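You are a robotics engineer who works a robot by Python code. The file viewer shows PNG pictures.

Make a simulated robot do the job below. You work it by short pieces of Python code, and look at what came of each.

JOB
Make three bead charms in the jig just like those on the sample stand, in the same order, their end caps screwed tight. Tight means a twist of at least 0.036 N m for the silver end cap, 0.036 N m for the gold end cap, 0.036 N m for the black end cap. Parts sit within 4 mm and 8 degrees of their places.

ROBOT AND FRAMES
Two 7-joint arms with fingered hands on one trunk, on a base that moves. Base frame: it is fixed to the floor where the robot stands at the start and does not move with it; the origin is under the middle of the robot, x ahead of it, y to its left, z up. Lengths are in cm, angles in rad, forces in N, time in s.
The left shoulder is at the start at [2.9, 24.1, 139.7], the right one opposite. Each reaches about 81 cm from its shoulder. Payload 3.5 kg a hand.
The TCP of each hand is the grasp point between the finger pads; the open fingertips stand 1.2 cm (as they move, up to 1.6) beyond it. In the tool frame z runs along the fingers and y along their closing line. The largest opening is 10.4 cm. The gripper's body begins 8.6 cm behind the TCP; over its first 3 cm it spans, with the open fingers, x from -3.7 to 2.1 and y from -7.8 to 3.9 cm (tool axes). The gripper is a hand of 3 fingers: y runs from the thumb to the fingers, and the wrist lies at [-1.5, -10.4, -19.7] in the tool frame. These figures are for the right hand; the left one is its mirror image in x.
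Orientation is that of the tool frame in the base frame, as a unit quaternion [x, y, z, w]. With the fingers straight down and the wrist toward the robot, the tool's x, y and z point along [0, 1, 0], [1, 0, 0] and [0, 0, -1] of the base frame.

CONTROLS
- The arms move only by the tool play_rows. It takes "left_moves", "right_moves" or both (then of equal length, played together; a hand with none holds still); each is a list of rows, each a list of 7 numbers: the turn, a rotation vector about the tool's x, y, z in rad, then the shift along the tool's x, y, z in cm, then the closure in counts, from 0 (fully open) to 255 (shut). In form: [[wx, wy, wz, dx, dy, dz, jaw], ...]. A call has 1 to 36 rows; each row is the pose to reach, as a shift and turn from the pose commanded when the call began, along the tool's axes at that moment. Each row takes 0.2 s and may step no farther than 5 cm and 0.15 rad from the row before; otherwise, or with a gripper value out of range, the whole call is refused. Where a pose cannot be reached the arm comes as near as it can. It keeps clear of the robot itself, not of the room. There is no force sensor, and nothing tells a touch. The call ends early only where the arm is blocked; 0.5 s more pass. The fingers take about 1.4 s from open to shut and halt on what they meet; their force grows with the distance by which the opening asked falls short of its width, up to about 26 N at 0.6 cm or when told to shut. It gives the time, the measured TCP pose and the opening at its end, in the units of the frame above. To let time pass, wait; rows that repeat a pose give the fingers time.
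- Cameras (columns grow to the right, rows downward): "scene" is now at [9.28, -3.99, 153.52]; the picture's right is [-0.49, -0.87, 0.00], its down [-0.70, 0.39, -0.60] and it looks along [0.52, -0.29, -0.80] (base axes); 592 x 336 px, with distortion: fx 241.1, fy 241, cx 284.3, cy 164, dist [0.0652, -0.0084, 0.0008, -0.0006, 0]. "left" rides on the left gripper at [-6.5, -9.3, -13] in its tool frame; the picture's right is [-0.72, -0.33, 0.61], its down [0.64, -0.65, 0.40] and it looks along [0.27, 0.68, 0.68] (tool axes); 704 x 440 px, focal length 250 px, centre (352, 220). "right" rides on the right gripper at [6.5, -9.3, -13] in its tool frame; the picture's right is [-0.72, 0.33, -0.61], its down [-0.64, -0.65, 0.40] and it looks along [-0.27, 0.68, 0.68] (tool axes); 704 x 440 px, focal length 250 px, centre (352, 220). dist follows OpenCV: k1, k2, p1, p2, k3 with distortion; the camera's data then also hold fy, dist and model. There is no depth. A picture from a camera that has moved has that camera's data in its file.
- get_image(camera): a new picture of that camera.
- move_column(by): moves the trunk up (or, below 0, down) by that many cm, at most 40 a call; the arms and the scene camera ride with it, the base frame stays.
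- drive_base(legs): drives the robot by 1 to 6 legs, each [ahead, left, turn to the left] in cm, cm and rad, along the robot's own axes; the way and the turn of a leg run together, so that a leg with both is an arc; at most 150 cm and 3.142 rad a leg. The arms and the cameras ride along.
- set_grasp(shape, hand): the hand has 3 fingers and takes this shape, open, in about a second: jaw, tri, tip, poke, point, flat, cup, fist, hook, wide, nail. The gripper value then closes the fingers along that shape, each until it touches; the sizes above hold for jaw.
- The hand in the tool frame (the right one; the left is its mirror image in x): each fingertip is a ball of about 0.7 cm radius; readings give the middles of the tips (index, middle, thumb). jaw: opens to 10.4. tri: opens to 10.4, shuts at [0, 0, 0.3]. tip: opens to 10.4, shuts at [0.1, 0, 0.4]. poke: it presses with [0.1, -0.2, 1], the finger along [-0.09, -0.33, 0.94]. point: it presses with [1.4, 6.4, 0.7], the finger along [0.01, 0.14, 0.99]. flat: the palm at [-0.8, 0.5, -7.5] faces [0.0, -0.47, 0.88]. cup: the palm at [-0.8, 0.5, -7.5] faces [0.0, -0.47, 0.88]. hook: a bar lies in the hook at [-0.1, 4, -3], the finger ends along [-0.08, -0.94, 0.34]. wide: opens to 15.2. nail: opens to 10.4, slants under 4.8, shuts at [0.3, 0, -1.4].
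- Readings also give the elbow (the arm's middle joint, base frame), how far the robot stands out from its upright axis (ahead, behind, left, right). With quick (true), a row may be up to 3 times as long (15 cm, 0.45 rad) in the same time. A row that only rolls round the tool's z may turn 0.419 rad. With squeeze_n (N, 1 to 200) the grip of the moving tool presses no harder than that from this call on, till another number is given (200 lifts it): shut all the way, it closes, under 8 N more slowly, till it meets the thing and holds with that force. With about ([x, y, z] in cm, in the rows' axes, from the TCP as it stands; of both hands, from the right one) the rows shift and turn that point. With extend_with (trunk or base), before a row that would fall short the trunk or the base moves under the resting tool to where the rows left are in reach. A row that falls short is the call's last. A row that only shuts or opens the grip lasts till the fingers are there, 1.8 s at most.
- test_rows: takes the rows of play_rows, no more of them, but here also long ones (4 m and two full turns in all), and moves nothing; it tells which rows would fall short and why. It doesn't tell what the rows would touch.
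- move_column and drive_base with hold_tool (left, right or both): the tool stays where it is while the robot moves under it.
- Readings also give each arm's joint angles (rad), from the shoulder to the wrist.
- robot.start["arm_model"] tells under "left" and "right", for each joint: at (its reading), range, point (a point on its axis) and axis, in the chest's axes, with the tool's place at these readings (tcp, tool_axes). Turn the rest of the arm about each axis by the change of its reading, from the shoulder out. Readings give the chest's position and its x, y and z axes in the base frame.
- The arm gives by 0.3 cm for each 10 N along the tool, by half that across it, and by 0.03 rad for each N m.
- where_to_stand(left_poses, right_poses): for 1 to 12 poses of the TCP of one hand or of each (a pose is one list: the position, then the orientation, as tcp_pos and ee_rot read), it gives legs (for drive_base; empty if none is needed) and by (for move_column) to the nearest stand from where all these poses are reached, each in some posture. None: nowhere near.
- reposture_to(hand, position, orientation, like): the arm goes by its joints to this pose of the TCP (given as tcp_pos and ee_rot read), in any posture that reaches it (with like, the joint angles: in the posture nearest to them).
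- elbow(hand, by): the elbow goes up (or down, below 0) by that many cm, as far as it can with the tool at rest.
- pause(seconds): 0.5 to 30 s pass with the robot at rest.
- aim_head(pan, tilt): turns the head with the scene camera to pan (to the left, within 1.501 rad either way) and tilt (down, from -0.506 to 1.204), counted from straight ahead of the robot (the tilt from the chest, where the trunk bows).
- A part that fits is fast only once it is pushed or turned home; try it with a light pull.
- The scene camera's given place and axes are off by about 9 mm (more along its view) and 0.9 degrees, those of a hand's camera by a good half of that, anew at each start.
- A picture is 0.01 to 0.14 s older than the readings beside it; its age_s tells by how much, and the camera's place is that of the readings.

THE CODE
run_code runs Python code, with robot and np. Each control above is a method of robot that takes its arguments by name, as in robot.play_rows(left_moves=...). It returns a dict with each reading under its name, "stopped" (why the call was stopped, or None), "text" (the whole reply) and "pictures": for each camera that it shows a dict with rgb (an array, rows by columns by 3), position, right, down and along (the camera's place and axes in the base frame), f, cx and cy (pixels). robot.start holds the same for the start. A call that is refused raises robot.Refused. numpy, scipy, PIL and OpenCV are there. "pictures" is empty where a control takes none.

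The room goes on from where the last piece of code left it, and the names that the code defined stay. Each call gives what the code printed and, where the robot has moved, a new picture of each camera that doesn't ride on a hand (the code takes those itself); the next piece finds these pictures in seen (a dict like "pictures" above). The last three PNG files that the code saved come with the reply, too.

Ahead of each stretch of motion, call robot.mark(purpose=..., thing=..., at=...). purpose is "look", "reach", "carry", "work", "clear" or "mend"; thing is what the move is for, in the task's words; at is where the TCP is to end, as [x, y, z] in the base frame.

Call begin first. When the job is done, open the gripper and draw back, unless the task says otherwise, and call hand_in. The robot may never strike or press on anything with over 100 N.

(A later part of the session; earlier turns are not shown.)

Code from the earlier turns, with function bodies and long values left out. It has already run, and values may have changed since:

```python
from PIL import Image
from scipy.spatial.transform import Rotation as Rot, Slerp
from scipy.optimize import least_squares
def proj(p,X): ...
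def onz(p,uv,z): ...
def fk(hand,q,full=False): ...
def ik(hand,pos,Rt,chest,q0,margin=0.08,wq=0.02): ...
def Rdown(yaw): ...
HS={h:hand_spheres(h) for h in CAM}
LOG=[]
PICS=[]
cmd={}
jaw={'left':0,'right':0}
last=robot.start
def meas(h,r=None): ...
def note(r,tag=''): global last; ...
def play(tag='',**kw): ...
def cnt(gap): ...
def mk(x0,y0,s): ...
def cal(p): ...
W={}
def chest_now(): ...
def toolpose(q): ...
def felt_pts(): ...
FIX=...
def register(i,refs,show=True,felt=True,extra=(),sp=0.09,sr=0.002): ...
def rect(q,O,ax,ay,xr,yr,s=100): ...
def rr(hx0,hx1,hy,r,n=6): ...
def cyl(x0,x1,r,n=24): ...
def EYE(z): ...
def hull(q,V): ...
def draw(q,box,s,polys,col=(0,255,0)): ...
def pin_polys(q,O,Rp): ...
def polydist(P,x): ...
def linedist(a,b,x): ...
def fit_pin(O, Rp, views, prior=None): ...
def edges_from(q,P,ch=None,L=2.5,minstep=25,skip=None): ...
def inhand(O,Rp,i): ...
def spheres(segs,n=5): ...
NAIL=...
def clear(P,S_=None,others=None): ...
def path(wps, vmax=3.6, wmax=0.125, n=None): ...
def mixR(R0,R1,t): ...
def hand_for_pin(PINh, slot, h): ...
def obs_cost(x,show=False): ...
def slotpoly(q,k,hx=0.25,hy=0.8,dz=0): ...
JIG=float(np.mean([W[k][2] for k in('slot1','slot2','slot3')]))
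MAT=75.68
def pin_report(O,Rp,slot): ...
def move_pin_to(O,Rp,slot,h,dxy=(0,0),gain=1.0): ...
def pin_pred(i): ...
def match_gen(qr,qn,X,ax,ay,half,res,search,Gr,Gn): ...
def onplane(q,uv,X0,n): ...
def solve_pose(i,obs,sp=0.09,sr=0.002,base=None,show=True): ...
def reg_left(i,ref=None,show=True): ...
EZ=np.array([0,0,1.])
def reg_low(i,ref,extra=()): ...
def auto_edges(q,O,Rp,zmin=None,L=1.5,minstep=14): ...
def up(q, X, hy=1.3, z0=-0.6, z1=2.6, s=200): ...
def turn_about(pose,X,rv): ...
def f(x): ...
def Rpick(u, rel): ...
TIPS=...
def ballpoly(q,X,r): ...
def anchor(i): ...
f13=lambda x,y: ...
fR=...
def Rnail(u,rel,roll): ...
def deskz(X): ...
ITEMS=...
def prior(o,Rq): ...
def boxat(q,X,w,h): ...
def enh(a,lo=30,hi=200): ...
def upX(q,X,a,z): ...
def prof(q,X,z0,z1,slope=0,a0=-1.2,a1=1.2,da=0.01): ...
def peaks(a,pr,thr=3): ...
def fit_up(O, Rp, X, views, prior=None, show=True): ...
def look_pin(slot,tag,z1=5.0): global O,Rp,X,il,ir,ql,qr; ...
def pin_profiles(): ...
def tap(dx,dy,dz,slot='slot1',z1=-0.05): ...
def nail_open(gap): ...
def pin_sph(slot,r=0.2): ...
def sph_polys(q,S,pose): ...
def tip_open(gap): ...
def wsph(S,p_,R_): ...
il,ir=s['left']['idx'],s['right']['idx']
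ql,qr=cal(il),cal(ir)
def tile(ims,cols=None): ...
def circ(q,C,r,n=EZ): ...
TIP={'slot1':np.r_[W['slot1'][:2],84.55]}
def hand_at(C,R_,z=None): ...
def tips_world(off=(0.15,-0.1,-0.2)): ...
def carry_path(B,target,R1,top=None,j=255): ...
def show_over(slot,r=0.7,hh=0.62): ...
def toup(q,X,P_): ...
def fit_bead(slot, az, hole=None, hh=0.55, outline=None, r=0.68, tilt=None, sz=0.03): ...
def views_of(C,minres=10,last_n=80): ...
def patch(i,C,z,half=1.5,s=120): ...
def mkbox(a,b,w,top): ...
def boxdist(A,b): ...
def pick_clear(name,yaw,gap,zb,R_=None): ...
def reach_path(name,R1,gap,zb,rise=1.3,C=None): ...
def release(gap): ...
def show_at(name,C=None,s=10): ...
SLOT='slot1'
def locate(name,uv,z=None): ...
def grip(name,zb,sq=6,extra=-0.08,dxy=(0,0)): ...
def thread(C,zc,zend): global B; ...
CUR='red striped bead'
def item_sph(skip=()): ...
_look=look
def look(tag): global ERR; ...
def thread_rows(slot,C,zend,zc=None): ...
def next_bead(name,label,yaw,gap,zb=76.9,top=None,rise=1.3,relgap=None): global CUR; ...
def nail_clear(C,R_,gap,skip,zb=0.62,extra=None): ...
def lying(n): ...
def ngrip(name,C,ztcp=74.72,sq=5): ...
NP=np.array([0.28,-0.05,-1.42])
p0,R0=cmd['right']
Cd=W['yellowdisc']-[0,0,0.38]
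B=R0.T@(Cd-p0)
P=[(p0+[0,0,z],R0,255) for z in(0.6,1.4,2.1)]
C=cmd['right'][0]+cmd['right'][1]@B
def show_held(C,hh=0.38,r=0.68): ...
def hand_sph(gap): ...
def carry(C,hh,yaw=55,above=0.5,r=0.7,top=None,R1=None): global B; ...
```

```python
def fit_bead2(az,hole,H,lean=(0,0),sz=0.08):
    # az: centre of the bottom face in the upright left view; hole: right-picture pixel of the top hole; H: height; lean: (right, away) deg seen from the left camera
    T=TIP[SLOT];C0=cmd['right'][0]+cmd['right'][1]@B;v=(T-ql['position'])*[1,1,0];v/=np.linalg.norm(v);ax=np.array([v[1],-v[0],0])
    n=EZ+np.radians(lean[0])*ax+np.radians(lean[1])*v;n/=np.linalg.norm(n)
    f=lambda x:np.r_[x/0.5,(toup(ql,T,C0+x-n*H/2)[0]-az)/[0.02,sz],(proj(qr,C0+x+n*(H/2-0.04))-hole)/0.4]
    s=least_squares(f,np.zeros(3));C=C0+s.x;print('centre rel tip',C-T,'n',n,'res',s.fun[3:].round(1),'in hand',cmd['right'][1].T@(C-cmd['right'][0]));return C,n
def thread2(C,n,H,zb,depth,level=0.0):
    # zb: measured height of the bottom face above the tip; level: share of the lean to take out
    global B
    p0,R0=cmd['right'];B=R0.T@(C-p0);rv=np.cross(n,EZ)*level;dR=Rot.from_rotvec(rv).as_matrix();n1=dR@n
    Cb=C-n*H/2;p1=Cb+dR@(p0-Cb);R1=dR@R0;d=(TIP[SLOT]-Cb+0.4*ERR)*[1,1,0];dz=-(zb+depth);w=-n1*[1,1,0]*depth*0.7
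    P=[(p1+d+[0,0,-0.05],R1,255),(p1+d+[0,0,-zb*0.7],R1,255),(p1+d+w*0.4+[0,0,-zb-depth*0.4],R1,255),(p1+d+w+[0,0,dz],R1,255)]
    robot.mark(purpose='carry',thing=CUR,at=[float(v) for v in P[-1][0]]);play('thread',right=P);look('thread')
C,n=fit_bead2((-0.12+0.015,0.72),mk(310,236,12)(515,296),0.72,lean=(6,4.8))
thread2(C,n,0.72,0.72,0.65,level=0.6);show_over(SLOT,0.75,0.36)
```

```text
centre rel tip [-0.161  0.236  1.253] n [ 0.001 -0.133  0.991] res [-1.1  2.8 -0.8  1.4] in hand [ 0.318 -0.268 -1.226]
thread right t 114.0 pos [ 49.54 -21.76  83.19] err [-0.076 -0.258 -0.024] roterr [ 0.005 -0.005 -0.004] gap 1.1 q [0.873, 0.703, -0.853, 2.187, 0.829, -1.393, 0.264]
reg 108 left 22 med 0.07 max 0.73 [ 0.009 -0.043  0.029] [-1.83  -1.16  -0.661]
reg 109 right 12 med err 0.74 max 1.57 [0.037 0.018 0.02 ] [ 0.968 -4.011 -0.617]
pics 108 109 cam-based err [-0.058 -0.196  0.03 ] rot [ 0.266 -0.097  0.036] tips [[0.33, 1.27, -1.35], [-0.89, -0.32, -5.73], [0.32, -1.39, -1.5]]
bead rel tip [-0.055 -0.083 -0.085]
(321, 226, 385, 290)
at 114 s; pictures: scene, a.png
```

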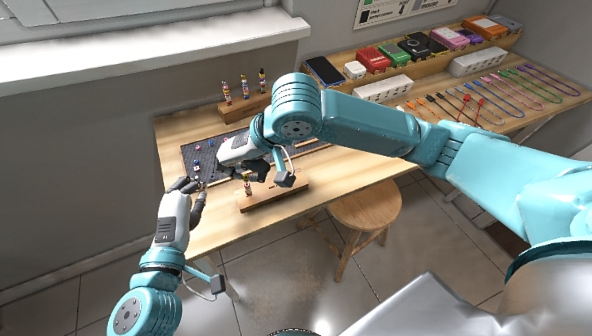

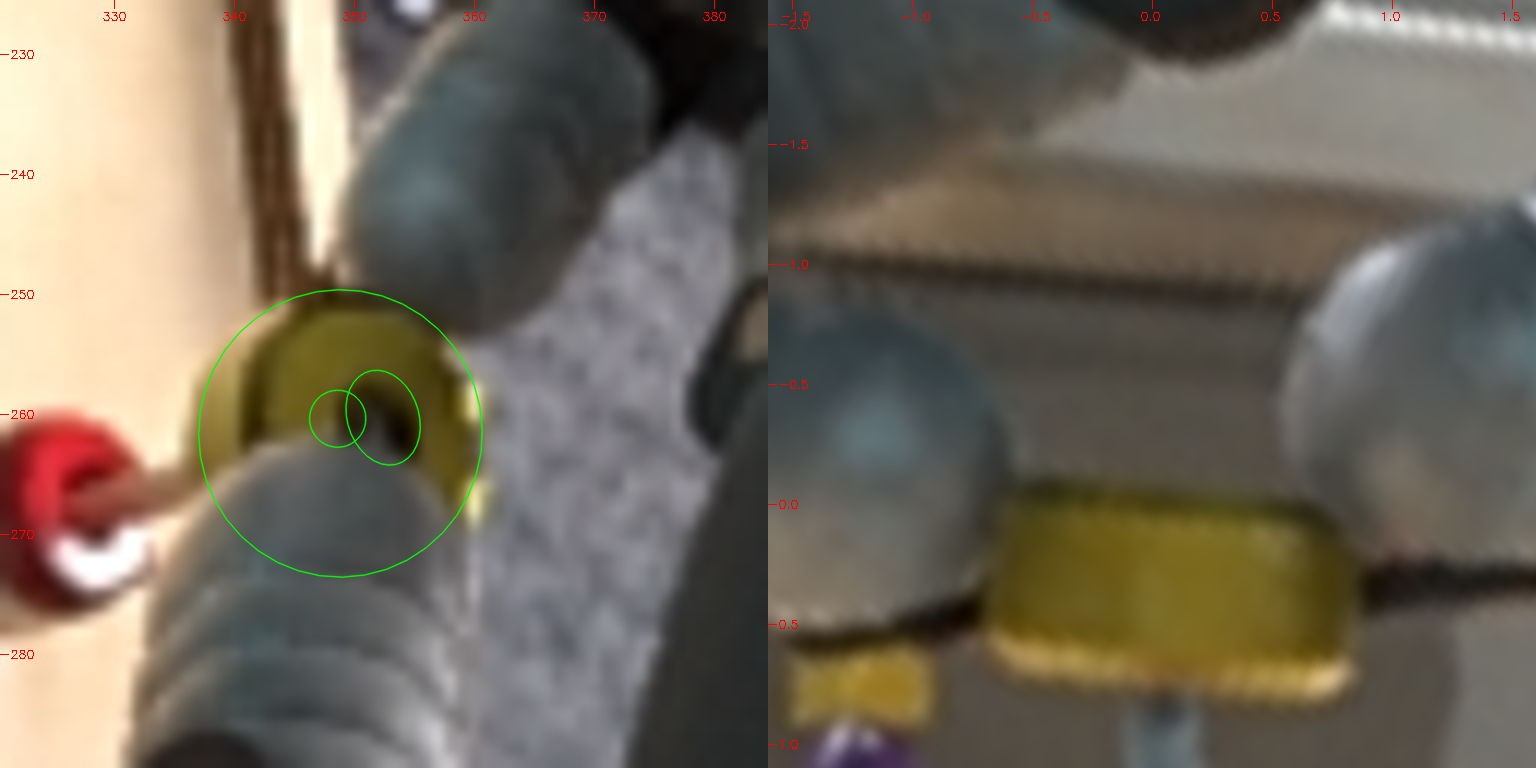

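```python
def change_and_reach(name,label,shape,R1,gap,pg,relgap=2.2,zu=81.5,top=None,C=None):
    # let go, go to above the next thing, change the hand's shape there, come down to pg
    global CUR
    p0,R0=cmd['right'];j=cnt(relgap);pu=np.r_[pg[:2],zu];d=(pu-p0)*[1,1,0];u=d/np.linalg.norm(d)
    P=path([(p0,R0,j),(p0+[0,0,1.6]+u*0.25,R0,j),(p0+d*0.45+[0,0,1.4],mixR(R0,R1,0.45),j),(pu,R1,j)],vmax=3.4,wmax=0.125)
    oth=np.vstack([pin_sph(k,0.2 if k==SLOT else 0.85) for k in TIP]+[item_sph()]);cl=clear(P,S_=hand_sph(relgap),others=oth);print(len(P),cl)
    c2=clear([(pu,R1,0)],S_=tip_open(10.6),others=oth);print('open',c2.ravel());assert cl[1].min()>1 and cl[2].min()>0.15 and c2.min()>1.5
    release(relgap);CUR=label;robot.mark(purpose='reach',thing=CUR,at=[float(v) for v in pg]);play('over',right=P)
    note(robot.set_grasp(shape=shape,hand='right'),shape);jaw['right']=0;HS['right']=NAIL if shape=='nail' else TIPS
    jo=cnt(gap);play('reach',right=[(pu+(pg-pu)*t,R1,jo) for t in(0.02,0.08,0.18,0.33,0.52,0.73,0.9,1)]);look('at')
    show_at(name,C if C is not None else None if top is None else np.r_[W[name][:2],MAT+top])
print([(y,)+pick_clear('pinkround',y,2.0,76.4) for y in range(25,56,5)])
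change_and_reach('pinkround','pink round bead','tip',Rdown(42),2.0,hand_at(W['pinkround'],Rdown(42),77.0),top=1.2)
```

```text
[(25, 0.41, 'back'), (30, 0.49, 'back'), (35, 0.58, 'back'), (40, 0.69, 'back'), (45, 0.79, 'bluestripe'), (50, 0.56, 'bluestripe'), (55, 0.34, 'bluestripe')]
8 [[7.9 8.3 9.3 9.2 8.6 7.5 6.5 6.1]
 [3.4 3.4 4.8 6.6 8.  9.3 9.3 9.1]
 [1.4 1.7 3.3 6.1 7.8 6.8 5.6 5.4]]
open [4.4 9.1 4.6]
release right t 115.3 pos [ 49.56 -21.76  83.2 ] err [ 0.002 -0.062 -0.044] roterr [ 0.    -0.003 -0.005] gap 2.23 q [0.873, 0.703, -0.853, 2.187, 0.829, -1.393, 0.264]
over right t 117.4 pos [ 69.75 -15.9   81.71] err [ 0.132 -0.047  0.21 ] roterr [-0.007 -0.006  0.004] gap 2.24 q [1.19, 0.23, -0.864, 1.157, 0.878, -1.127, -0.106]
reach right t 121.7 pos [ 69.69 -15.82  77.12] err [ 0.072  0.033 -0.08 ] roterr [-0.008 -0.008  0.004] gap 2.0 q [1.136, 0.204, -0.874, 1.073, 0.862, -1.028, -0.159]
reg 110 left 19 med 0.09 max 0.7 [ 0.003 -0.032  0.028] [-1.711 -1.232 -0.617]
reg 111 right 72 med err 0.31 max 7.95 [-0.113 -0.085 -0.176] [3.066 1.829 0.111]
pics 110 111 cam-based err [ 0.05  -0.003 -0.045] rot [-0.354 -0.424  0.282] tips [[0.01, 1.68, 0.38], [-0.89, -0.41, -4.69], [0.01, -1.81, 0.3]]
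tips [[ 70.822 -14.701  76.947]
 [ 68.239 -17.049  77.022]] mid rel [ 0.009 -0.07   0.105]
(303, 232, 373, 302) (336, 249, 406, 319)
at 122 s; pictures: scene, a.png
```

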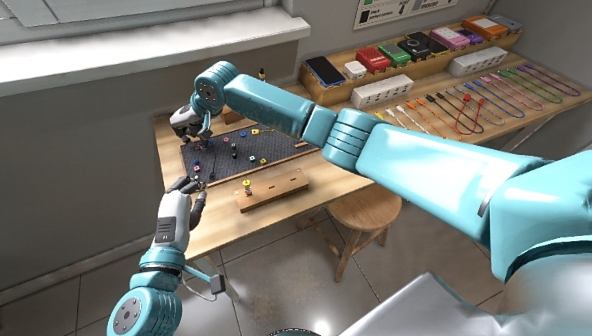

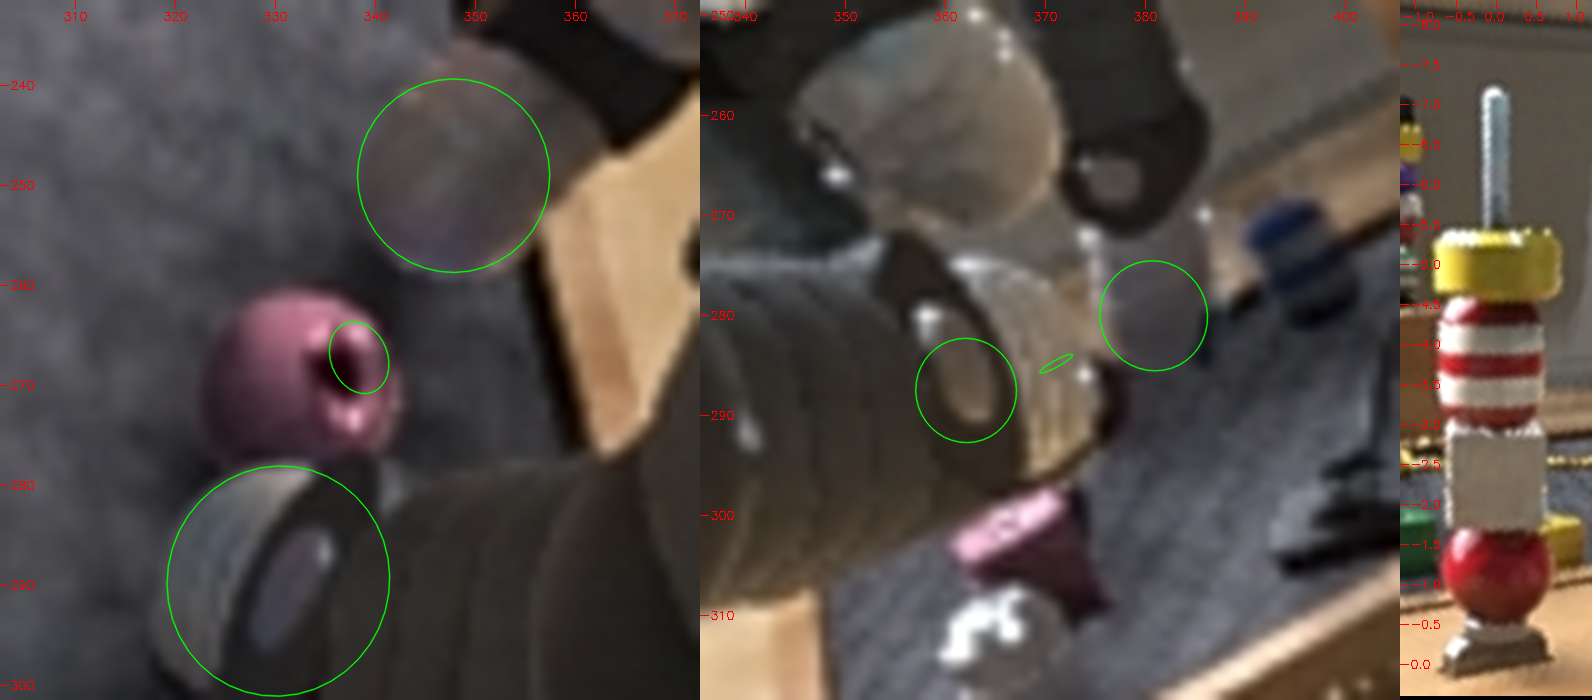

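```python
f_=mk(303,232,10);print(onz(qr,f_(300,388),76.33),onz(qr,f_(340,373),MAT+1.17))
locate('pinkround',f_(300,388),76.33);grip('pinkround',76.52,extra=0)
```

```text
[ 69.385 -15.843  76.33 ] [ 69.344 -15.871  76.85 ]
pinkround moved [-0.136 -0.038]
move [-0.187 -0.033 -0.434]
grip right t 123.3 pos [ 69.61 -15.88  76.79] err [0.13  0.009 0.069] roterr [-0.001  0.002 -0.003] gap 0.88 q [1.127, 0.208, -0.876, 1.08, 0.857, -1.023, -0.155]
reg 112 left 20 med 0.12 max 0.62 [ 0.007 -0.025  0.038] [-1.826 -1.138 -0.767]
reg 113 right 72 med err 0.27 max 8.29 [-0.082  0.013 -0.011] [3.677 0.866 0.085]
pics 112 113 cam-based err [-0.004  0.023  0.04 ] rot [ 0.13  -0.122 -0.013] tips [[0.13, 1.22, 0.38], [-0.89, -0.36, -4.91], [0.05, -1.18, 0.34]]
tips [[ 70.21  -14.933  76.554]
 [ 68.488 -16.606  76.584]] mid rel [-0.036  0.074  0.303]
(302, 233, 372, 303) (338, 253, 408, 323)
at 123 s; pictures: scene, a.png
```

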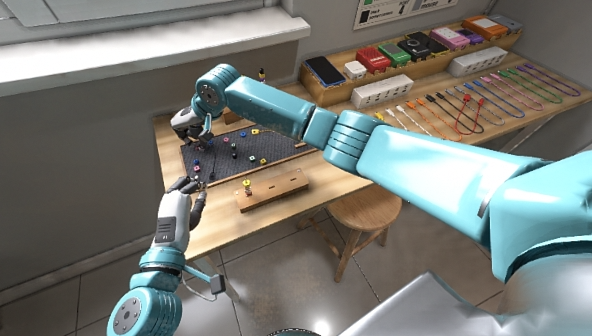

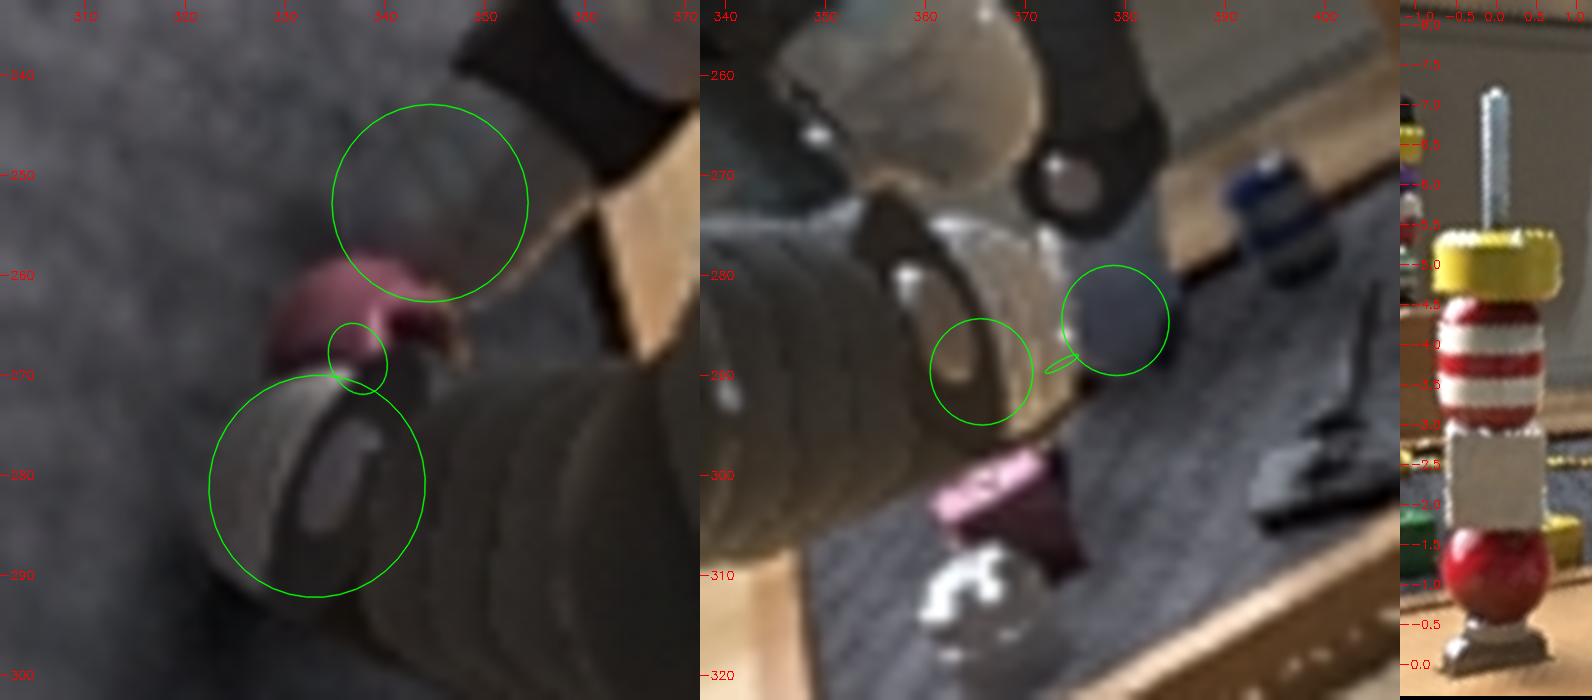

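```python
p0,R0=cmd['right'];carry(p0+R0@np.array([0.13,-0.15,0.40]),0.62,yaw=55,above=0.5)
```

```text
in hand [ 0.13 -0.15  0.4 ]
10 [[ 0.8  3.1  5.1  6.5  7.6  8.6  9.4  8.3  8.   7.6]
 [ 6.3  8.   9.4  8.3  7.1  5.9  4.9  4.8  5.1  5.1]
 [ 9.7 10.9 11.1 10.6  8.5  6.1  4.1  2.2  0.9  0.4]]
carry right t 125.8 pos [ 49.74 -21.6   86.13] err [ 0.35  -0.142 -0.04 ] roterr [ 0.006  0.006 -0.007] gap 0.68 q [0.902, 0.723, -0.766, 2.162, 1.035, -1.358, 0.117]
reg 114 left 24 med 0.13 max 0.5 [-0.005 -0.032  0.03 ] [-1.935 -1.198 -0.46 ]
reg 115 right 38 med err 0.15 max 1.37 [-0.069  0.084  0.005] [ 0.491 -0.106  0.093]
pics 114 115 cam-based err [0.391 0.058 0.055] rot [ 0.261  0.321 -0.234] tips [[-0.03, 1.16, 0.41], [-0.78, -0.26, -5.84], [-0.04, -1.02, 0.35]]
bead rel tip [0.389 0.061 1.276]
(292, 241, 356, 305)
at 126 s; pictures: scene, a.png
```

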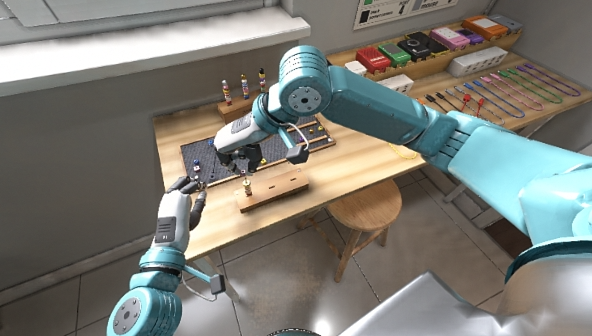

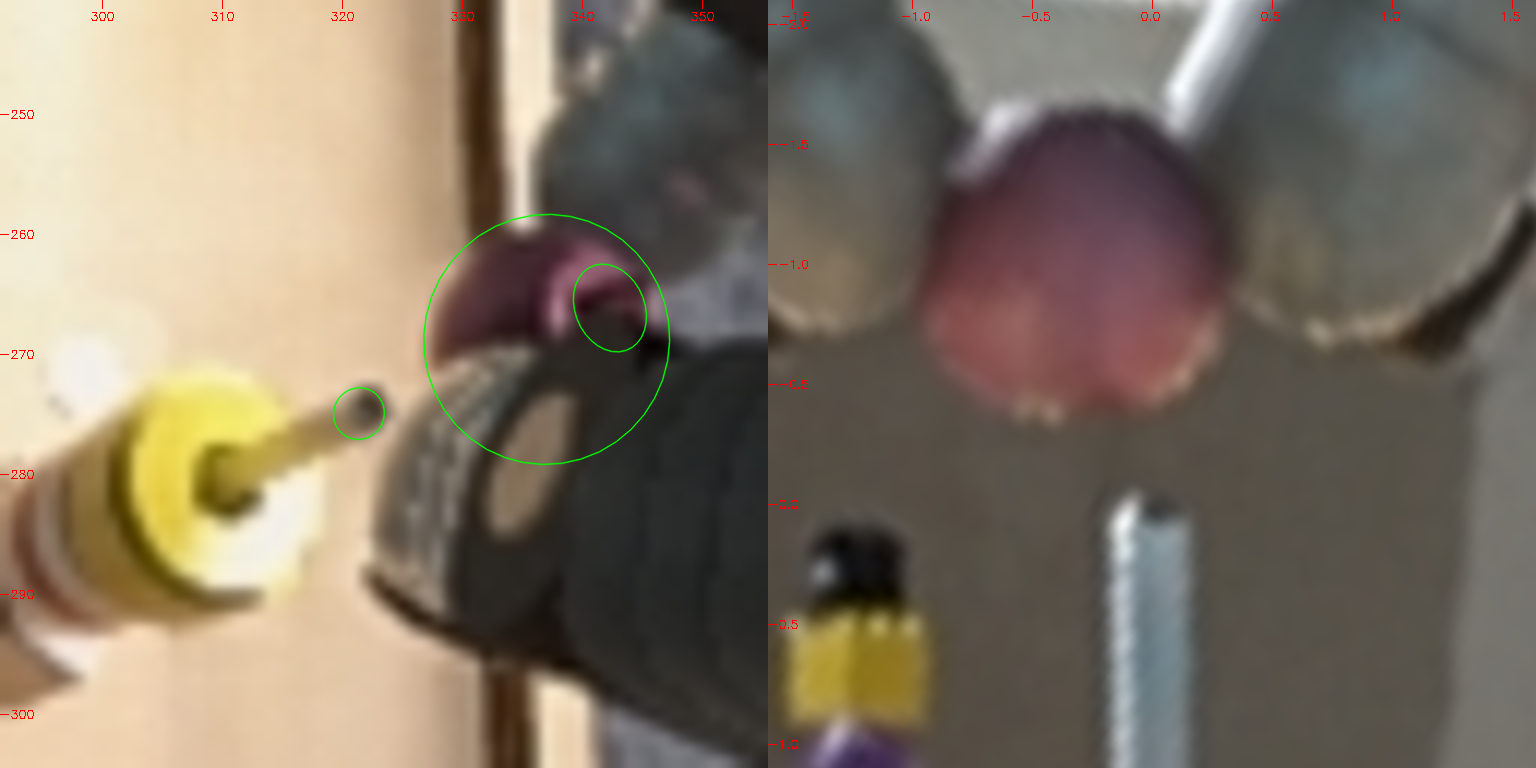

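```python
def track_table(i0=49,show=True):
    rp={round(p['read']['t'],2):p['idx'] for p in PICS if p['cam']=='right' and p['idx']>=i0}
    k0=[k for k,l in enumerate(LOG) if l[1].get('t')==PICS[i0]['read']['t']][0]
    r=LOG[k0][1];T=meas('right',r);A=toolpose(i0);rows=[]
    for tag,r,c in LOG[k0+1:]:
        c=c['right'];dR=A[1].T@c[1];dp=A[1].T@(c[0]-A[0]);T=(T[0]+T[1]@dp,T[1]@dR);A=c;m=meas('right',r);i=rp.get(round(r['t'],2))
        cp=np.array(r['chest position']);cR=np.array(r['chest axes']).T;f=fk('right',np.array(r['right_joint angles']))[0];f=cp+cR@f
        cam=None
        if i is not None: A=toolpose(i);cam=A[0]
        rows.append((tag,T[0].copy(),m[0],f,cam))
        if show: print(f"{tag:8s} {str(i):4s}",T[0].round(1),'read-T',(m[0]-T[0]).round(2),'fk-T',(f-T[0]).round(2),'cam-T',None if cam is None else (cam-T[0]).round(2),'rot',np.degrees(Rot.from_matrix(m[1]@T[1].T).as_rotvec()).round(1))
    return rows
_=track_table()
```

```text
swing    51   [ 50.6 -21.8  83.5] read-T [ 0.05  0.05 -0.19] fk-T [ 0.11  0.01 -0.09] cam-T [ 0.04  0.1  -0.01] rot [-0.3  0.2 -0.1]
near     53   [ 50.2 -21.9  82.7] read-T [ 0.08 -0.   -0.06] fk-T [ 0.04 -0.13 -0.19] cam-T [ 0.14  0.05 -0.03] rot [ 0.2 -0.1  0.1]
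near2    55   [ 50.1 -21.9  82.4] read-T [-0.06 -0.   -0.05] fk-T [ 0.07 -0.19 -0.1 ] cam-T [ 0.11 -0.01  0.05] rot [0.1 0.1 0.1]
enter    57   [ 50.1 -21.8  82.1] read-T [-0.03 -0.02 -0.06] fk-T [ 0.06 -0.11 -0.03] cam-T [0.08 0.   0.12] rot [0.1 0.1 0.1]
enter2   59   [ 50.1 -21.8  81.9] read-T [0.05 0.02 0.  ] fk-T [ 0.03 -0.07 -0.05] cam-T [0.12 0.06 0.14] rot [0.4 0.  0.2]
ease     61   [ 50.  -21.8  82.2] read-T [ 0.1  -0.1  -0.08] fk-T [ 0.13 -0.18 -0.04] cam-T [0.07 0.01 0.09] rot [0.1 0.1 0.1]
tap      63   [ 50.  -21.7  81.9] read-T [ 0.08  0.19 -0.06] fk-T [ 0.09 -0.05 -0.1 ] cam-T [0.2  0.11 0.06] rot [0.2 0.1 0.2]
seat     65   [ 50.  -21.8  80.8] read-T [-0.01 -0.08  0.01] fk-T [ 0.02 -0.29 -0.01] cam-T [ 0.12 -0.13  0.12] rot [0.2 0.1 0.2]
home     67   [ 50.1 -21.7  80.5] read-T [ 0.11 -0.14  0.08] fk-T [ 0.09 -0.17  0.08] cam-T [ 0.12 -0.02  0.2 ] rot [0.2 0.1 0.2]
release  None [ 50.1 -21.7  80.5] read-T [ 0.1  -0.08 -0.01] fk-T [ 0.06 -0.21 -0.06] cam-T None rot [0.2 0.1 0.2]
tobead   None [ 59.7 -21.6  84.3] read-T [ 0.09 -0.04 -0.05] fk-T [ 0.2  -0.15 -0.1 ] cam-T None rot [0.3 0.1 0.2]
tip      69   [ 59.7 -21.6  84.3] read-T [ 0.06 -0.05 -0.1 ] fk-T [ 0.19 -0.17 -0.09] cam-T [ 0.11  0.03 -0.18] rot [0.2 0.  0.2]
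atbead   71   [ 59.7 -21.7  77.2] read-T [0.08 0.17 0.08] fk-T [0.1  0.04 0.01] cam-T [0.07 0.24 0.01] rot [0.  0.4 0.3]
grip     73   [ 59.7 -21.8  76.6] read-T [0.13 0.11 0.06] fk-T [0.2  0.14 0.25] cam-T [0.17 0.3  0.17] rot [0.2 0.1 0.5]
carry    75   [ 49.2 -21.7  85.9] read-T [ 0.14 -0.08  0.24] fk-T [ 0.1  -0.18  0.18] cam-T [0.17 0.05 0.09] rot [0.  0.1 0.4]
thread   77   [ 49.3 -21.5  85. ] read-T [ 0.   -0.09 -0.05] fk-T [ 0.02 -0.13 -0.09] cam-T [ 0.08  0.05 -0.13] rot [-0.   0.2  0.1]
release  None [ 49.3 -21.5  85. ] read-T [ 0.   -0.07 -0.02] fk-T [-0.   -0.09 -0.06] cam-T None rot [-0.   0.2  0.1]
reach    79   [ 59.1 -36.9  77.3] read-T [0.02 0.16 0.11] fk-T [ 0.01 -0.11  0.01] cam-T [0.02 0.07 0.09] rot [-0.2  0.1  0.2]
grip     81   [ 59.1 -36.9  76.5] read-T [ 0.2  -0.01  0.27] fk-T [ 0.13 -0.14  0.19] cam-T [0.13 0.07 0.3 ] rot [ 0.1 -0.2  0.2]
carry    83   [ 49.4 -21.5  86. ] read-T [-0.17  0.02 -0.02] fk-T [ 0.   -0.1  -0.03] cam-T [ 0.04  0.04 -0.1 ] rot [-0.1 -0.1  0.3]
thread   85   [ 49.5 -21.5  85. ] read-T [-0.02 -0.04 -0.06] fk-T [-0.04 -0.13 -0.08] cam-T [ 0.07  0.1  -0.14] rot [-0.   0.1  0.3]
release  None [ 49.5 -21.5  85. ] read-T [-0.01 -0.06 -0.06] fk-T [-0.03 -0.13 -0.08] cam-T None rot [ 0. -0.  0.]
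reach    87   [ 61.7 -40.8  77.2] read-T [ 0.07  0.02 -0.  ] fk-T [ 0.14 -0.13 -0.03] cam-T [0.15 0.11 0.07] rot [-0.2  0.1  0. ]
grip     89   [ 61.7 -40.7  76.8] read-T [ 0.24 -0.   -0.05] fk-T [ 0.18 -0.04  0.  ] cam-T [0.15 0.09 0.13] rot [-0.2  0.1 -0.1]
carry    91   [ 49.3 -21.6  86.3] read-T [-0.23  0.05 -0.01] fk-T [-0.18 -0.12 -0.15] cam-T [-0.13  0.1  -0.15] rot [-0.   0.2  0.1]
thread   93   [ 49.6 -21.6  85. ] read-T [-0.01 -0.06 -0.05] fk-T [ 0.03 -0.18 -0.13] cam-T [ 0.07  0.04 -0.14] rot [0.1 0.  0.1]
release  None [ 49.6 -21.6  85. ] read-T [ 0.   -0.06 -0.04] fk-T [ 0.09 -0.19 -0.06] cam-T None rot [0.1 0.  0.1]
reach    95   [ 63.6 -26.9  77.3] read-T [ 0.06  0.01 -0.13] fk-T [ 0.04 -0.07 -0.07] cam-T [ 0.01  0.04 -0.09] rot [0.  0.1 0.2]
grip     97   [ 63.7 -26.8  76.7] read-T [ 0.03 -0.08  0.06] fk-T [ 0.04 -0.11 -0.05] cam-T [0.04 0.07 0.01] rot [ 0.1 -0.1  0.1]
lift     99   [ 63.7 -26.8  78.4] read-T [ 0.1   0.06 -0.09] fk-T [ 0.08 -0.1  -0.16] cam-T [ 0.09  0.01 -0.12] rot [ 0.  -0.   0.1]
turn     None [ 63.3 -26.8  80.4] read-T [0.12 0.05 0.05] fk-T [ 0.   -0.13 -0.02] cam-T None rot [0.1 0.1 0.3]
nail     None [ 63.3 -26.8  80.4] read-T [0.12 0.05 0.04] fk-T [ 0.03 -0.12 -0.02] cam-T None rot [0.1 0.1 0.4]
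reach    101  [ 63.3 -26.8  75.7] read-T [ 0.13 -0.03 -0.3 ] fk-T [ 0.02 -0.08 -0.19] cam-T [ 0.05 -0.09 -0.16] rot [-0.1  0.1  0.4]
grip     103  [ 63.4 -26.7  74.9] read-T [ 0.26 -0.07 -0.06] fk-T [ 0.08 -0.1  -0.09] cam-T [ 0.13 -0.08 -0.04] rot [0.1 0.1 0.4]
lift     105  [ 63.4 -26.7  77. ] read-T [ 0.12  0.13 -0.27] fk-T [ 0.03 -0.08 -0.22] cam-T [ 0.03 -0.06 -0.21] rot [-0.   0.   0.3]
carry    107  [ 49.4 -21.4  84.6] read-T [-0.04 -0.06 -0.11] fk-T [-0.03 -0.05 -0.  ] cam-T [0.05 0.12 0.  ] rot [ 0.1  0.3 -0.1]
thread   109  [ 49.6 -21.6  83.2] read-T [-0.04 -0.14 -0.02] fk-T [-0.1  -0.23 -0.  ] cam-T [-0.02 -0.08  0.03] rot [ 0.3  0.2 -0.1]
release  None [ 49.6 -21.6  83.2] read-T [-0.02 -0.14 -0.01] fk-T [-0.1  -0.23 -0.  ] cam-T None rot [ 0.3  0.2 -0.1]
over     None [ 69.7 -15.9  81.6] read-T [ 0.08 -0.04  0.15] fk-T [-0.04 -0.17 -0.09] cam-T None rot [-0.1  0.   0.4]
tip      None [ 69.7 -15.9  81.6] read-T [ 0.08 -0.03  0.13] fk-T [-0.04 -0.13 -0.09] cam-T None rot [-0.2 -0.1  0.4]
reach    111  [ 69.7 -15.9  77.3] read-T [-0.01  0.06 -0.14] fk-T [-0.1  -0.05 -0.13] cam-T [-0.03  0.03 -0.11] rot [-0.2 -0.1  0.4]
grip     113  [ 69.5 -15.9  76.8] read-T [ 0.1   0.03 -0.04] fk-T [-0.1  -0.09 -0.07] cam-T [-0.03  0.05 -0.07] rot [-0.1  0.   0.3]
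carry    115  [ 49.4 -21.3  86.3] read-T [ 0.33 -0.27 -0.18] fk-T [ 0.26 -0.26 -0.09] cam-T [ 0.37 -0.07 -0.09] rot [0.4 0.2 0.1]
at 126 s; pictures: none, as the robot has not moved
```

```python
BIAS=np.array([0.06,0.04,-0.08]);GAIN=0.2
def nominal():
    T=track_table(show=False)[-1][1];return T+BIAS
# keep the robot's own commanded position from here on
TRUE=nominal()-BIAS;ACT=toolpose(ir)
_play=play
def play(tag='',**kw):
    global TRUE
    if 'right' in kw: dT=np.array(kw['right'][-1][0],float)-cmd['right'][0]
    r=_play(tag,**kw)
    if 'right' in kw: TRUE=TRUE+dT
    return r
def settle_cmd():
    global ACT
    ACT=toolpose(ir);nom=TRUE+BIAS;cmd['right']=(nom+GAIN*(ACT[0]-nom),ACT[1]);print('actual - nominal',ACT[0]-nom)
def look(tag): _look(tag);settle_cmd()
def tips_world(off=(0.15,-0.1,-0.2)):
    t=np.array(last['right_fingertips'])[[0,2]]+off;return t@ACT[1].T+ACT[0]
def show_over(slot,r=0.7,hh=0.62):
    global fR
    T=TIP[slot];C=ACT[0]+ACT[1]@B;print('bead rel tip',C-T);bx=boxat(qr,T+[0,0,0.3],64,64);fR=mk(bx[0],bx[1],12)
    a=draw(qr,bx,12,[circ(qr,C+[0,0,hh],0.25),ballpoly(qr,T-[0,0,.15],0.15)]);b=up(ql,T,hy=1.6,z0=-1.1,z1=2.1,s=240)
    Image.fromarray(tile([a,b])).save('a.png');print(bx)
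def fit_bead2(az,hole,H,lean=(0,0),sz=0.08):
    T=TIP[SLOT];C0=ACT[0]+ACT[1]@B;v=(T-ql['position'])*[1,1,0];v/=np.linalg.norm(v);ax=np.array([v[1],-v[0],0])
    n=EZ+np.radians(lean[0])*ax+np.radians(lean[1])*v;n/=np.linalg.norm(n)
    f=lambda x:np.r_[x/0.5,(toup(ql,T,C0+x-n*H/2)[0]-az)/[0.02,sz],(proj(qr,C0+x+n*(H/2-0.06))-hole)/0.4]
    s=least_squares(f,np.zeros(3));C=C0+s.x;print('centre rel tip',C-T,'n',n,'res',s.fun[3:].round(1),'in hand',ACT[1].T@(C-ACT[0]));return C,n
def thread2(C,n,H,zb,depth,level=0.0):
    global B
    p0,R0=cmd['right'];B=ACT[1].T@(C-ACT[0]);zb=zb+(p0-ACT[0])[2];C=p0+R0@B;rv=np.cross(n,EZ)*level;dR=Rot.from_rotvec(rv).as_matrix();n1=dR@n
    Cb=C-n*H/2;p1=Cb+dR@(p0-Cb);R1=dR@R0;d=(TIP[SLOT]-Cb)*[1,1,0];dz=-(zb+depth);w=-n1*[1,1,0]*depth*0.7;print('correction',d)
    P=[(p1+d+[0,0,-0.03],R1,255),(p1+d+[0,0,-zb*0.6],R1,255),(p1+d+w*0.4+[0,0,-zb-depth*0.3],R1,255),(p1+d+w+[0,0,dz],R1,255)]
    robot.mark(purpose='carry',thing=CUR,at=[float(v) for v in P[-1][0]]);play('thread',right=P);look('thread')
settle_cmd();fR=mk(292,241,12)
C,n=fit_bead2((-0.335+0.01,0.42),fR(610,317),1.24,lean=(0,0))
thread2(C,n,1.24,0.42,0.65);show_over(SLOT,0.7,0.6)
```

```text
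actual - nominal [ 0.315 -0.114 -0.005]
centre rel tip [0.494 0.045 1.169] n [0. 0. 1.] res [-0.4  1.1 -0.4  0.5] in hand [ 0.035 -0.103  0.506]
correction [-0.242 -0.136 -0.   ]
thread right t 127.1 pos [ 49.33 -21.63  85.08] err [ 0.042 -0.186 -0.075] roterr [ 0.     0.003 -0.003] gap 0.68 q [0.869, 0.735, -0.775, 2.171, 1.012, -1.332, 0.112]
reg 116 left 24 med 0.11 max 0.59 [ 0.006 -0.036  0.041] [-1.846 -1.243 -0.665]
reg 117 right 35 med err 0.15 max 1.52 [-0.022  0.045  0.034] [ 2.038 -0.13  -1.129]
pics 116 117 cam-based err [ 0.018 -0.04  -0.151] rot [-0.033  0.074 -0.038] tips [[-0.03, 1.16, 0.41], [-0.78, -0.26, -5.84], [-0.04, -1.02, 0.35]]
actual - nominal [ 0.081 -0.062 -0.152]
bead rel tip [ 0.017 -0.04  -0.052]
(308, 235, 372, 299)
at 127 s; pictures: scene, a.png
```

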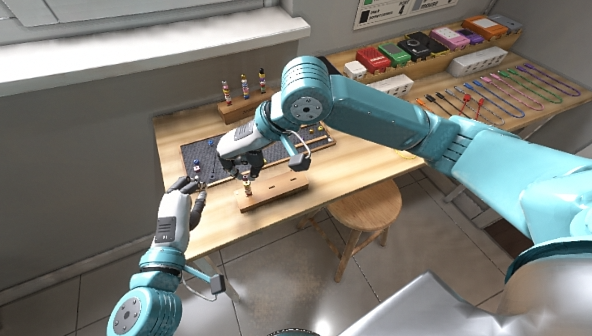

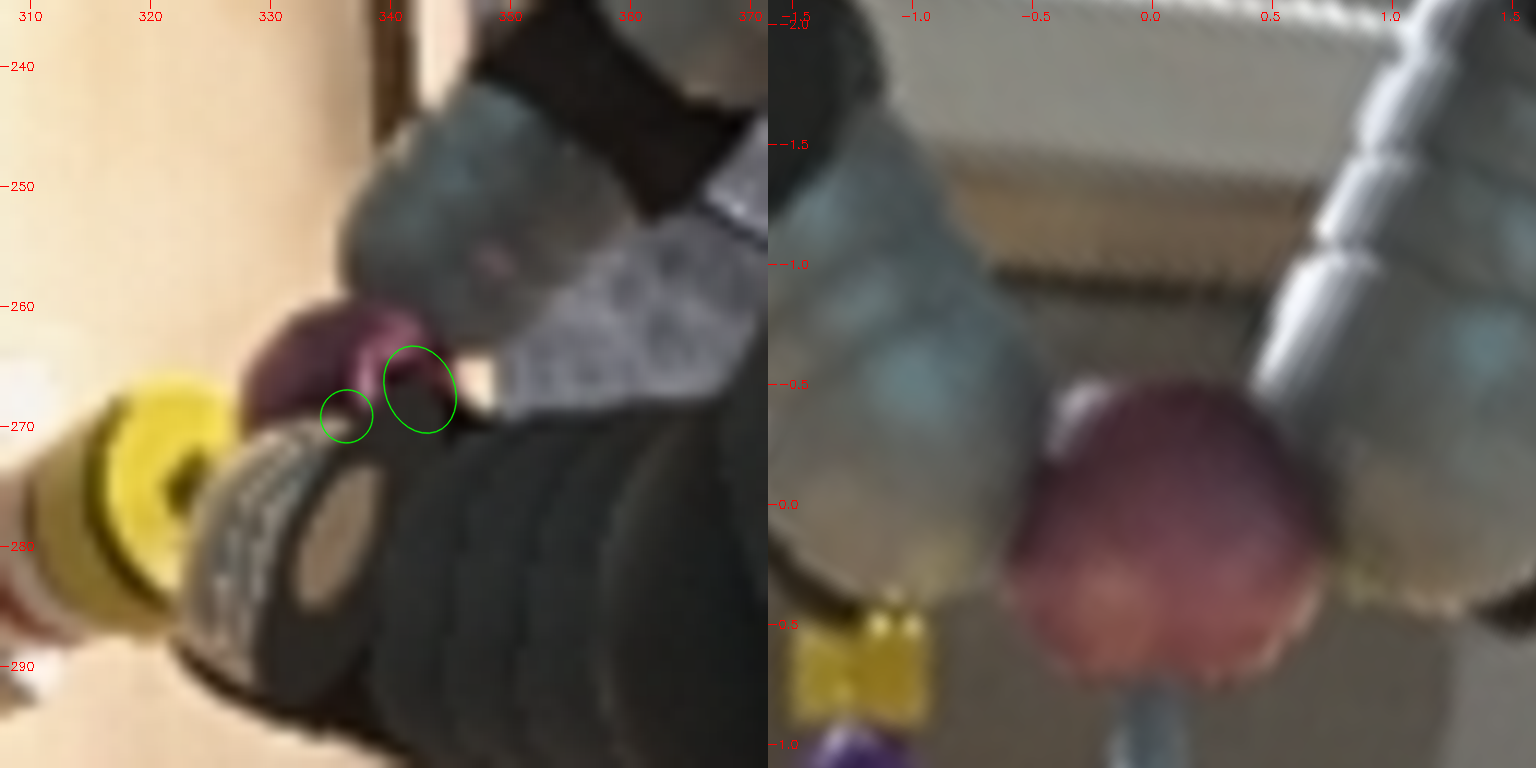

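```python
ims=[]
for n_,ii in(('silvercap',(111,113,71,73)),('blackcap',(71,73,95,101)),('goldcap',(87,89,79,81))):
    for i in ii:
        q=cal(i);C=np.r_[W[n_][:2],MAT+0.7];u,v=proj(q,C)
        if (C-q['position'])@q['along']>1 and 0<u<704 and 0<v<440:
            b=boxat(q,C,44,44);ims.append(draw(q,b,8,[]))
        else: ims.append(np.zeros((352,352,3),np.uint8))
Image.fromarray(tile(ims,4)).save('a.png')
ims=[up(cal(i),np.r_[W[n_][:2],MAT],hy=1.2,z0=-0.4,z1=2.0,s=200) for n_,i in(('silvercap',116),('silvercap',68),('blackcap',116))]
Image.fromarray(tile(ims)).save('b.png')
for y in range(15,126,10):
    R_=Rdown(y);p_=hand_at(W['silvercap'],R_,76.6);print(y,pick_clear('silvercap',y,1.9,76.55),clear([(p_,R_,0)],S_=tip_open(1.9)).ravel(),end=' | ')
    p_=hand_at(TIP['slot1'],R_,85.2);print()
q0=np.array(last['right_joint angles'])
for y in range(-80,171,15):
    R_=Rdown(y);p_=hand_at(TIP['slot1'],R_,85.0);q_,e_=ik('right',p_,R_,chest_now(),q0);print(y,clear([(p_,R_,0)],S_=tip_open(1.9)).ravel(),q_.round(2),round(e_,2))
```

```text
15 (0.02, 'pinkcube') [-0.3 -0.9] | 
25 (0.29, 'pinkcube') [-0.3 -0.3] | 
35 (0.28, 'left') [-0.3  0.7] | 
45 (0.11, 'left') [-0.3  1.5] | 
55 (-0.02, 'left') [-0.3  2.3] | 
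65 (-0.09, 'left') [-0.3  3.1] | 
75 (-0.13, 'left') [-0.3  3.5] | 
85 (-0.15, 'left') [-0.3  3.3] | 
95 (-0.13, 'left') [-0.3  3.1] | 
105 (-0.09, 'left') [-0.3  2.8] | 
115 (-0.0, 'left') [-0.3  2.5] | 
125 (0.1, 'pinkcube') [-0.3  2.1] | 
-80 [6.7 4.6] [ 0.3  -0.32 -0.51  2.04 -1.09 -1.93  1.26] 6.7
-65 [6.7 5.3] [ 0.32 -0.32 -0.52  2.07 -1.04 -1.93  1.04] 4.29
-50 [6.7 6.2] [ 0.34 -0.32 -0.51  2.12 -0.96 -1.93  0.81] 2.14
-35 [6.7 7.3] [ 1.62  0.45 -1.7   2.16  0.87 -1.93  2.28] 0.0
-20 [6.7 7.9] [ 1.39  0.55 -1.48  2.25  0.63 -1.93  1.86] 0.0
-5 [6.7 7.5] [ 0.93  0.52 -1.    2.3   0.35 -1.93  1.23] 0.0
10 [6.7 6.7] [ 0.79  0.53 -0.82  2.32  0.39 -1.78  0.88] 0.0
25 [6.7 5.8] [ 0.79  0.61 -0.78  2.3   0.57 -1.6   0.65] 0.0
40 [6.7 5. ] [ 0.83  0.69 -0.77  2.25  0.79 -1.44  0.41] 0.0
55 [6.7 4.6] [ 0.88  0.73 -0.78  2.17  1.01 -1.33  0.11] 0.0
70 [6.7 4.4] [ 0.91  0.72 -0.77  2.07  1.22 -1.33 -0.22] 0.0
85 [6.7 4.5] [ 0.96  0.68 -0.77  1.95  1.39 -1.39 -0.53] 0.0
100 [6.7 4.9] [ 1.04  0.64 -0.83  1.83  1.53 -1.47 -0.81] 0.0
115 [6.7 5.1] [ 1.07  0.55 -0.82  1.7   1.59 -1.64 -1.06] 0.0
130 [6.7 5.7] [ 1.23  0.54 -1.02  1.59  1.74 -1.66 -1.3 ] 0.0
145 [6.7 6.4] [ 1.3   0.48 -1.11  1.49  1.79 -1.77 -1.53] 0.0
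160 [6.7 7.3] [ 1.33  0.39 -1.13  1.41  1.77 -1.91 -1.74] 0.0
at 127 s; pictures: a.png, b.png
```

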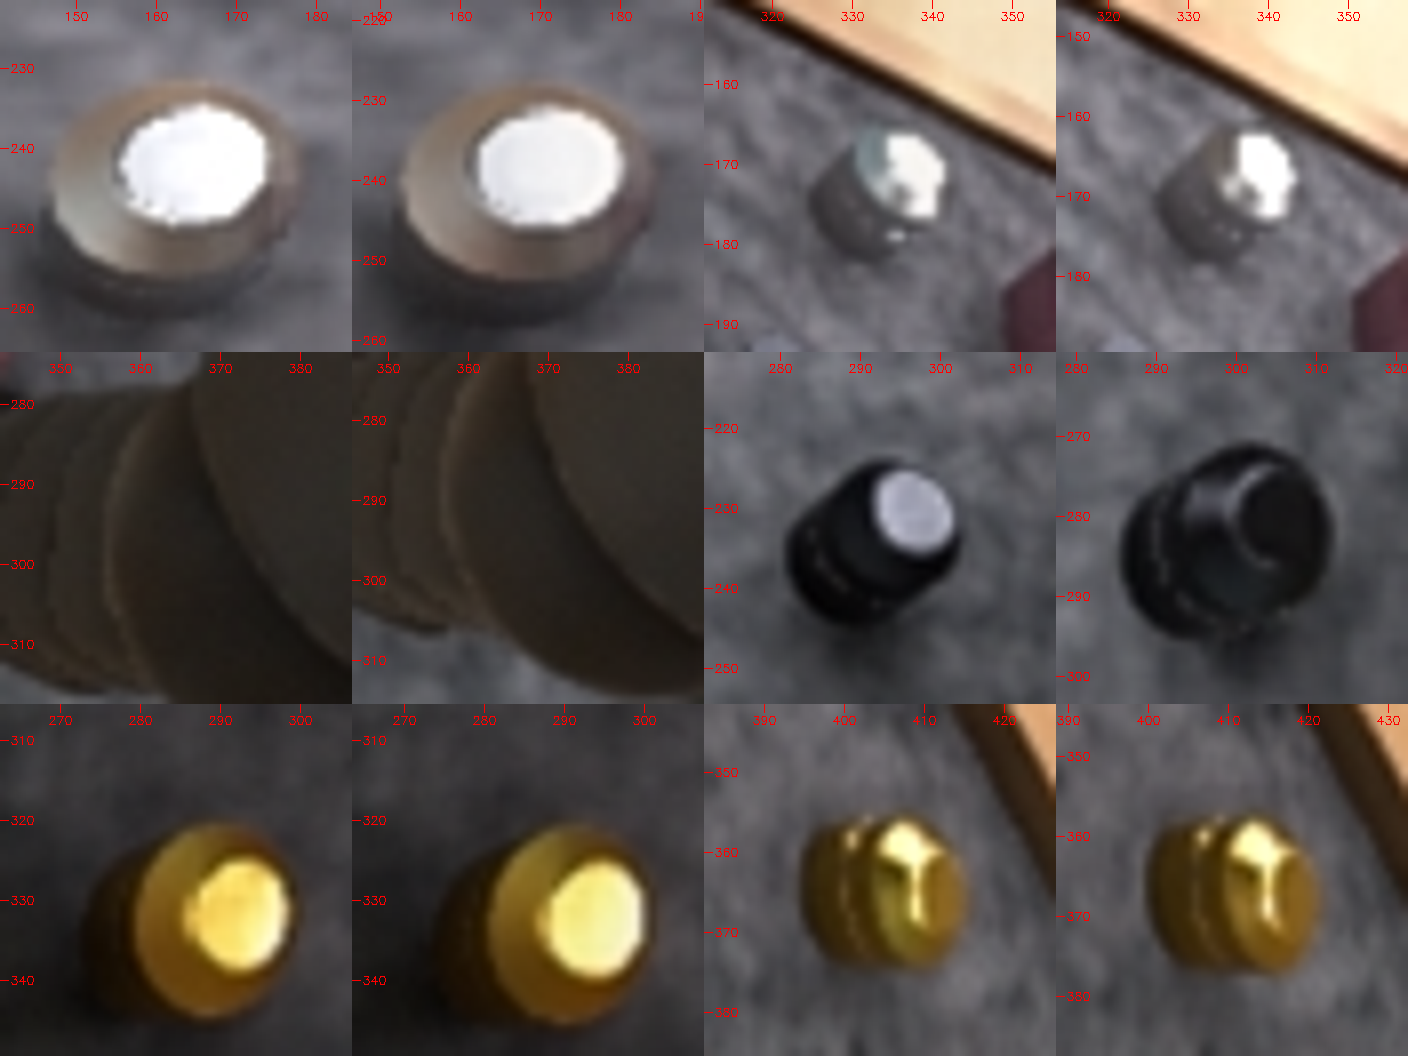

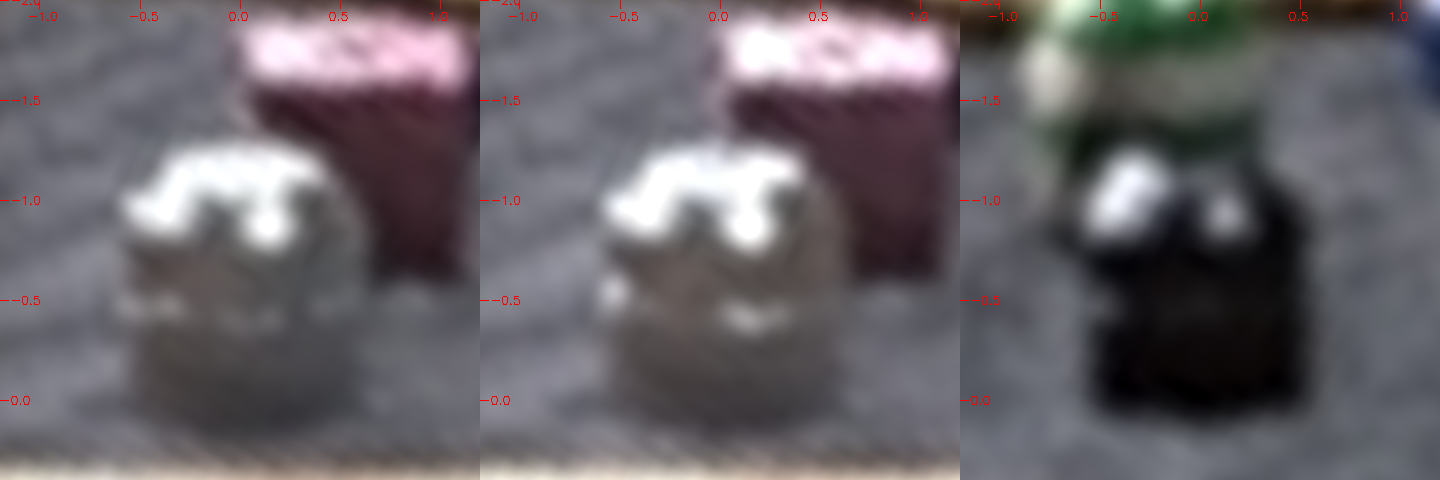

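```python
def reach_path(name,R1,gap,zb,rise=1.3,C=None,zv=3.8):
    p0,R0=cmd['right'];j=cnt(gap);p1=hand_at(W[name] if C is None else C,R1,zb);d=(p1-p0)*[1,1,0];L=np.linalg.norm(d);u=d/L
    w=[(p0,R0,j),(p0+[0,0,rise]+u*0.25,R0,j),(p0+d*0.45+[0,0,rise*0.8],mixR(R0,R1,0.45),j),(p1-u*0.8+[0,0,zv],mixR(R0,R1,0.95),j),(p1+[0,0,1.3],R1,j),(p1,R1,j)]
    return path(w,vmax=3.2,wmax=0.12)
def next_bead(name,label,yaw,gap,zb=76.95,top=None,rise=1.3,relgap=None,zv=3.8,R1=None,go=True):
    global CUR
    P=reach_path(name,Rdown(yaw) if R1 is None else R1,gap,zb,rise=rise,zv=zv);cl=clear(P,S_=tip_open(gap+0.1),others=np.vstack([pin_sph(k,0.2 if k==SLOT else 0.85) for k in TIP]+[item_sph([name])]));print(len(P),cl)
    if not go: return
    assert cl[1].min()>0.9 and cl[2].min()>0.1
    release(relgap or gap)
    CUR=label;robot.mark(purpose='reach',thing=CUR,at=[float(v) for v in P[-1][0]])
    play('reach',right=P);look('at');show_at(name,None if top is None else np.r_[W[name][:2],MAT+top])
def show_at(name,C=None,s=10):
    global fA
    C=W[name] if C is None else C;tw=tips_world((0.07,-0.05,-0.17));print('tips',tw,'mid rel',tw.mean(0)-C)
    ims=[draw(q,boxat(q,C,70,70),s,[ballpoly(q,t,0.7) for t in tw]+[circ(q,C,0.25)]) for q in(qr,ql)];fA=mk(*boxat(qr,C,70,70)[:2],s)
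    X=TIP[SLOT]*[1,1,0]+[0,0,JIG];ims.append(up(ql,X,hy=1.2,z0=-0.4,z1=8.3,s=80));Image.fromarray(np.hstack([tile(ims[:2]),np.pad(ims[2],((0,70*s-ims[2].shape[0]),(0,0),(0,0)))])).save('a.png')
print(onz(cal(111),mk(141,222,8)(195,165),MAT+1.2),W['silvercap'])
print([(y,)+pick_clear('silvercap',y,1.7,76.45) for y in range(35,56,3)])
next_bead('silvercap','silver end cap',44,1.7,top=1.2,zv=6.0,go=False)
```

```text
[ 60.251 -12.779  76.88 ] [ 60.249 -12.715  76.223]
[(35, 0.29, 'left'), (38, 0.24, 'left'), (41, 0.19, 'left'), (44, 0.14, 'left'), (47, 0.09, 'left'), (50, 0.05, 'left'), (53, 0.01, 'left')]
8 [[8.  7.9 8.4 8.3 6.7 3.6 1.1 0. ]
 [5.  3.5 2.4 2.7 2.5 1.9 1.7 1.5]
 [1.2 1.3 3.2 5.5 6.  3.1 1.2 0.9]]
at 127 s; pictures: none, as the robot has not moved
```

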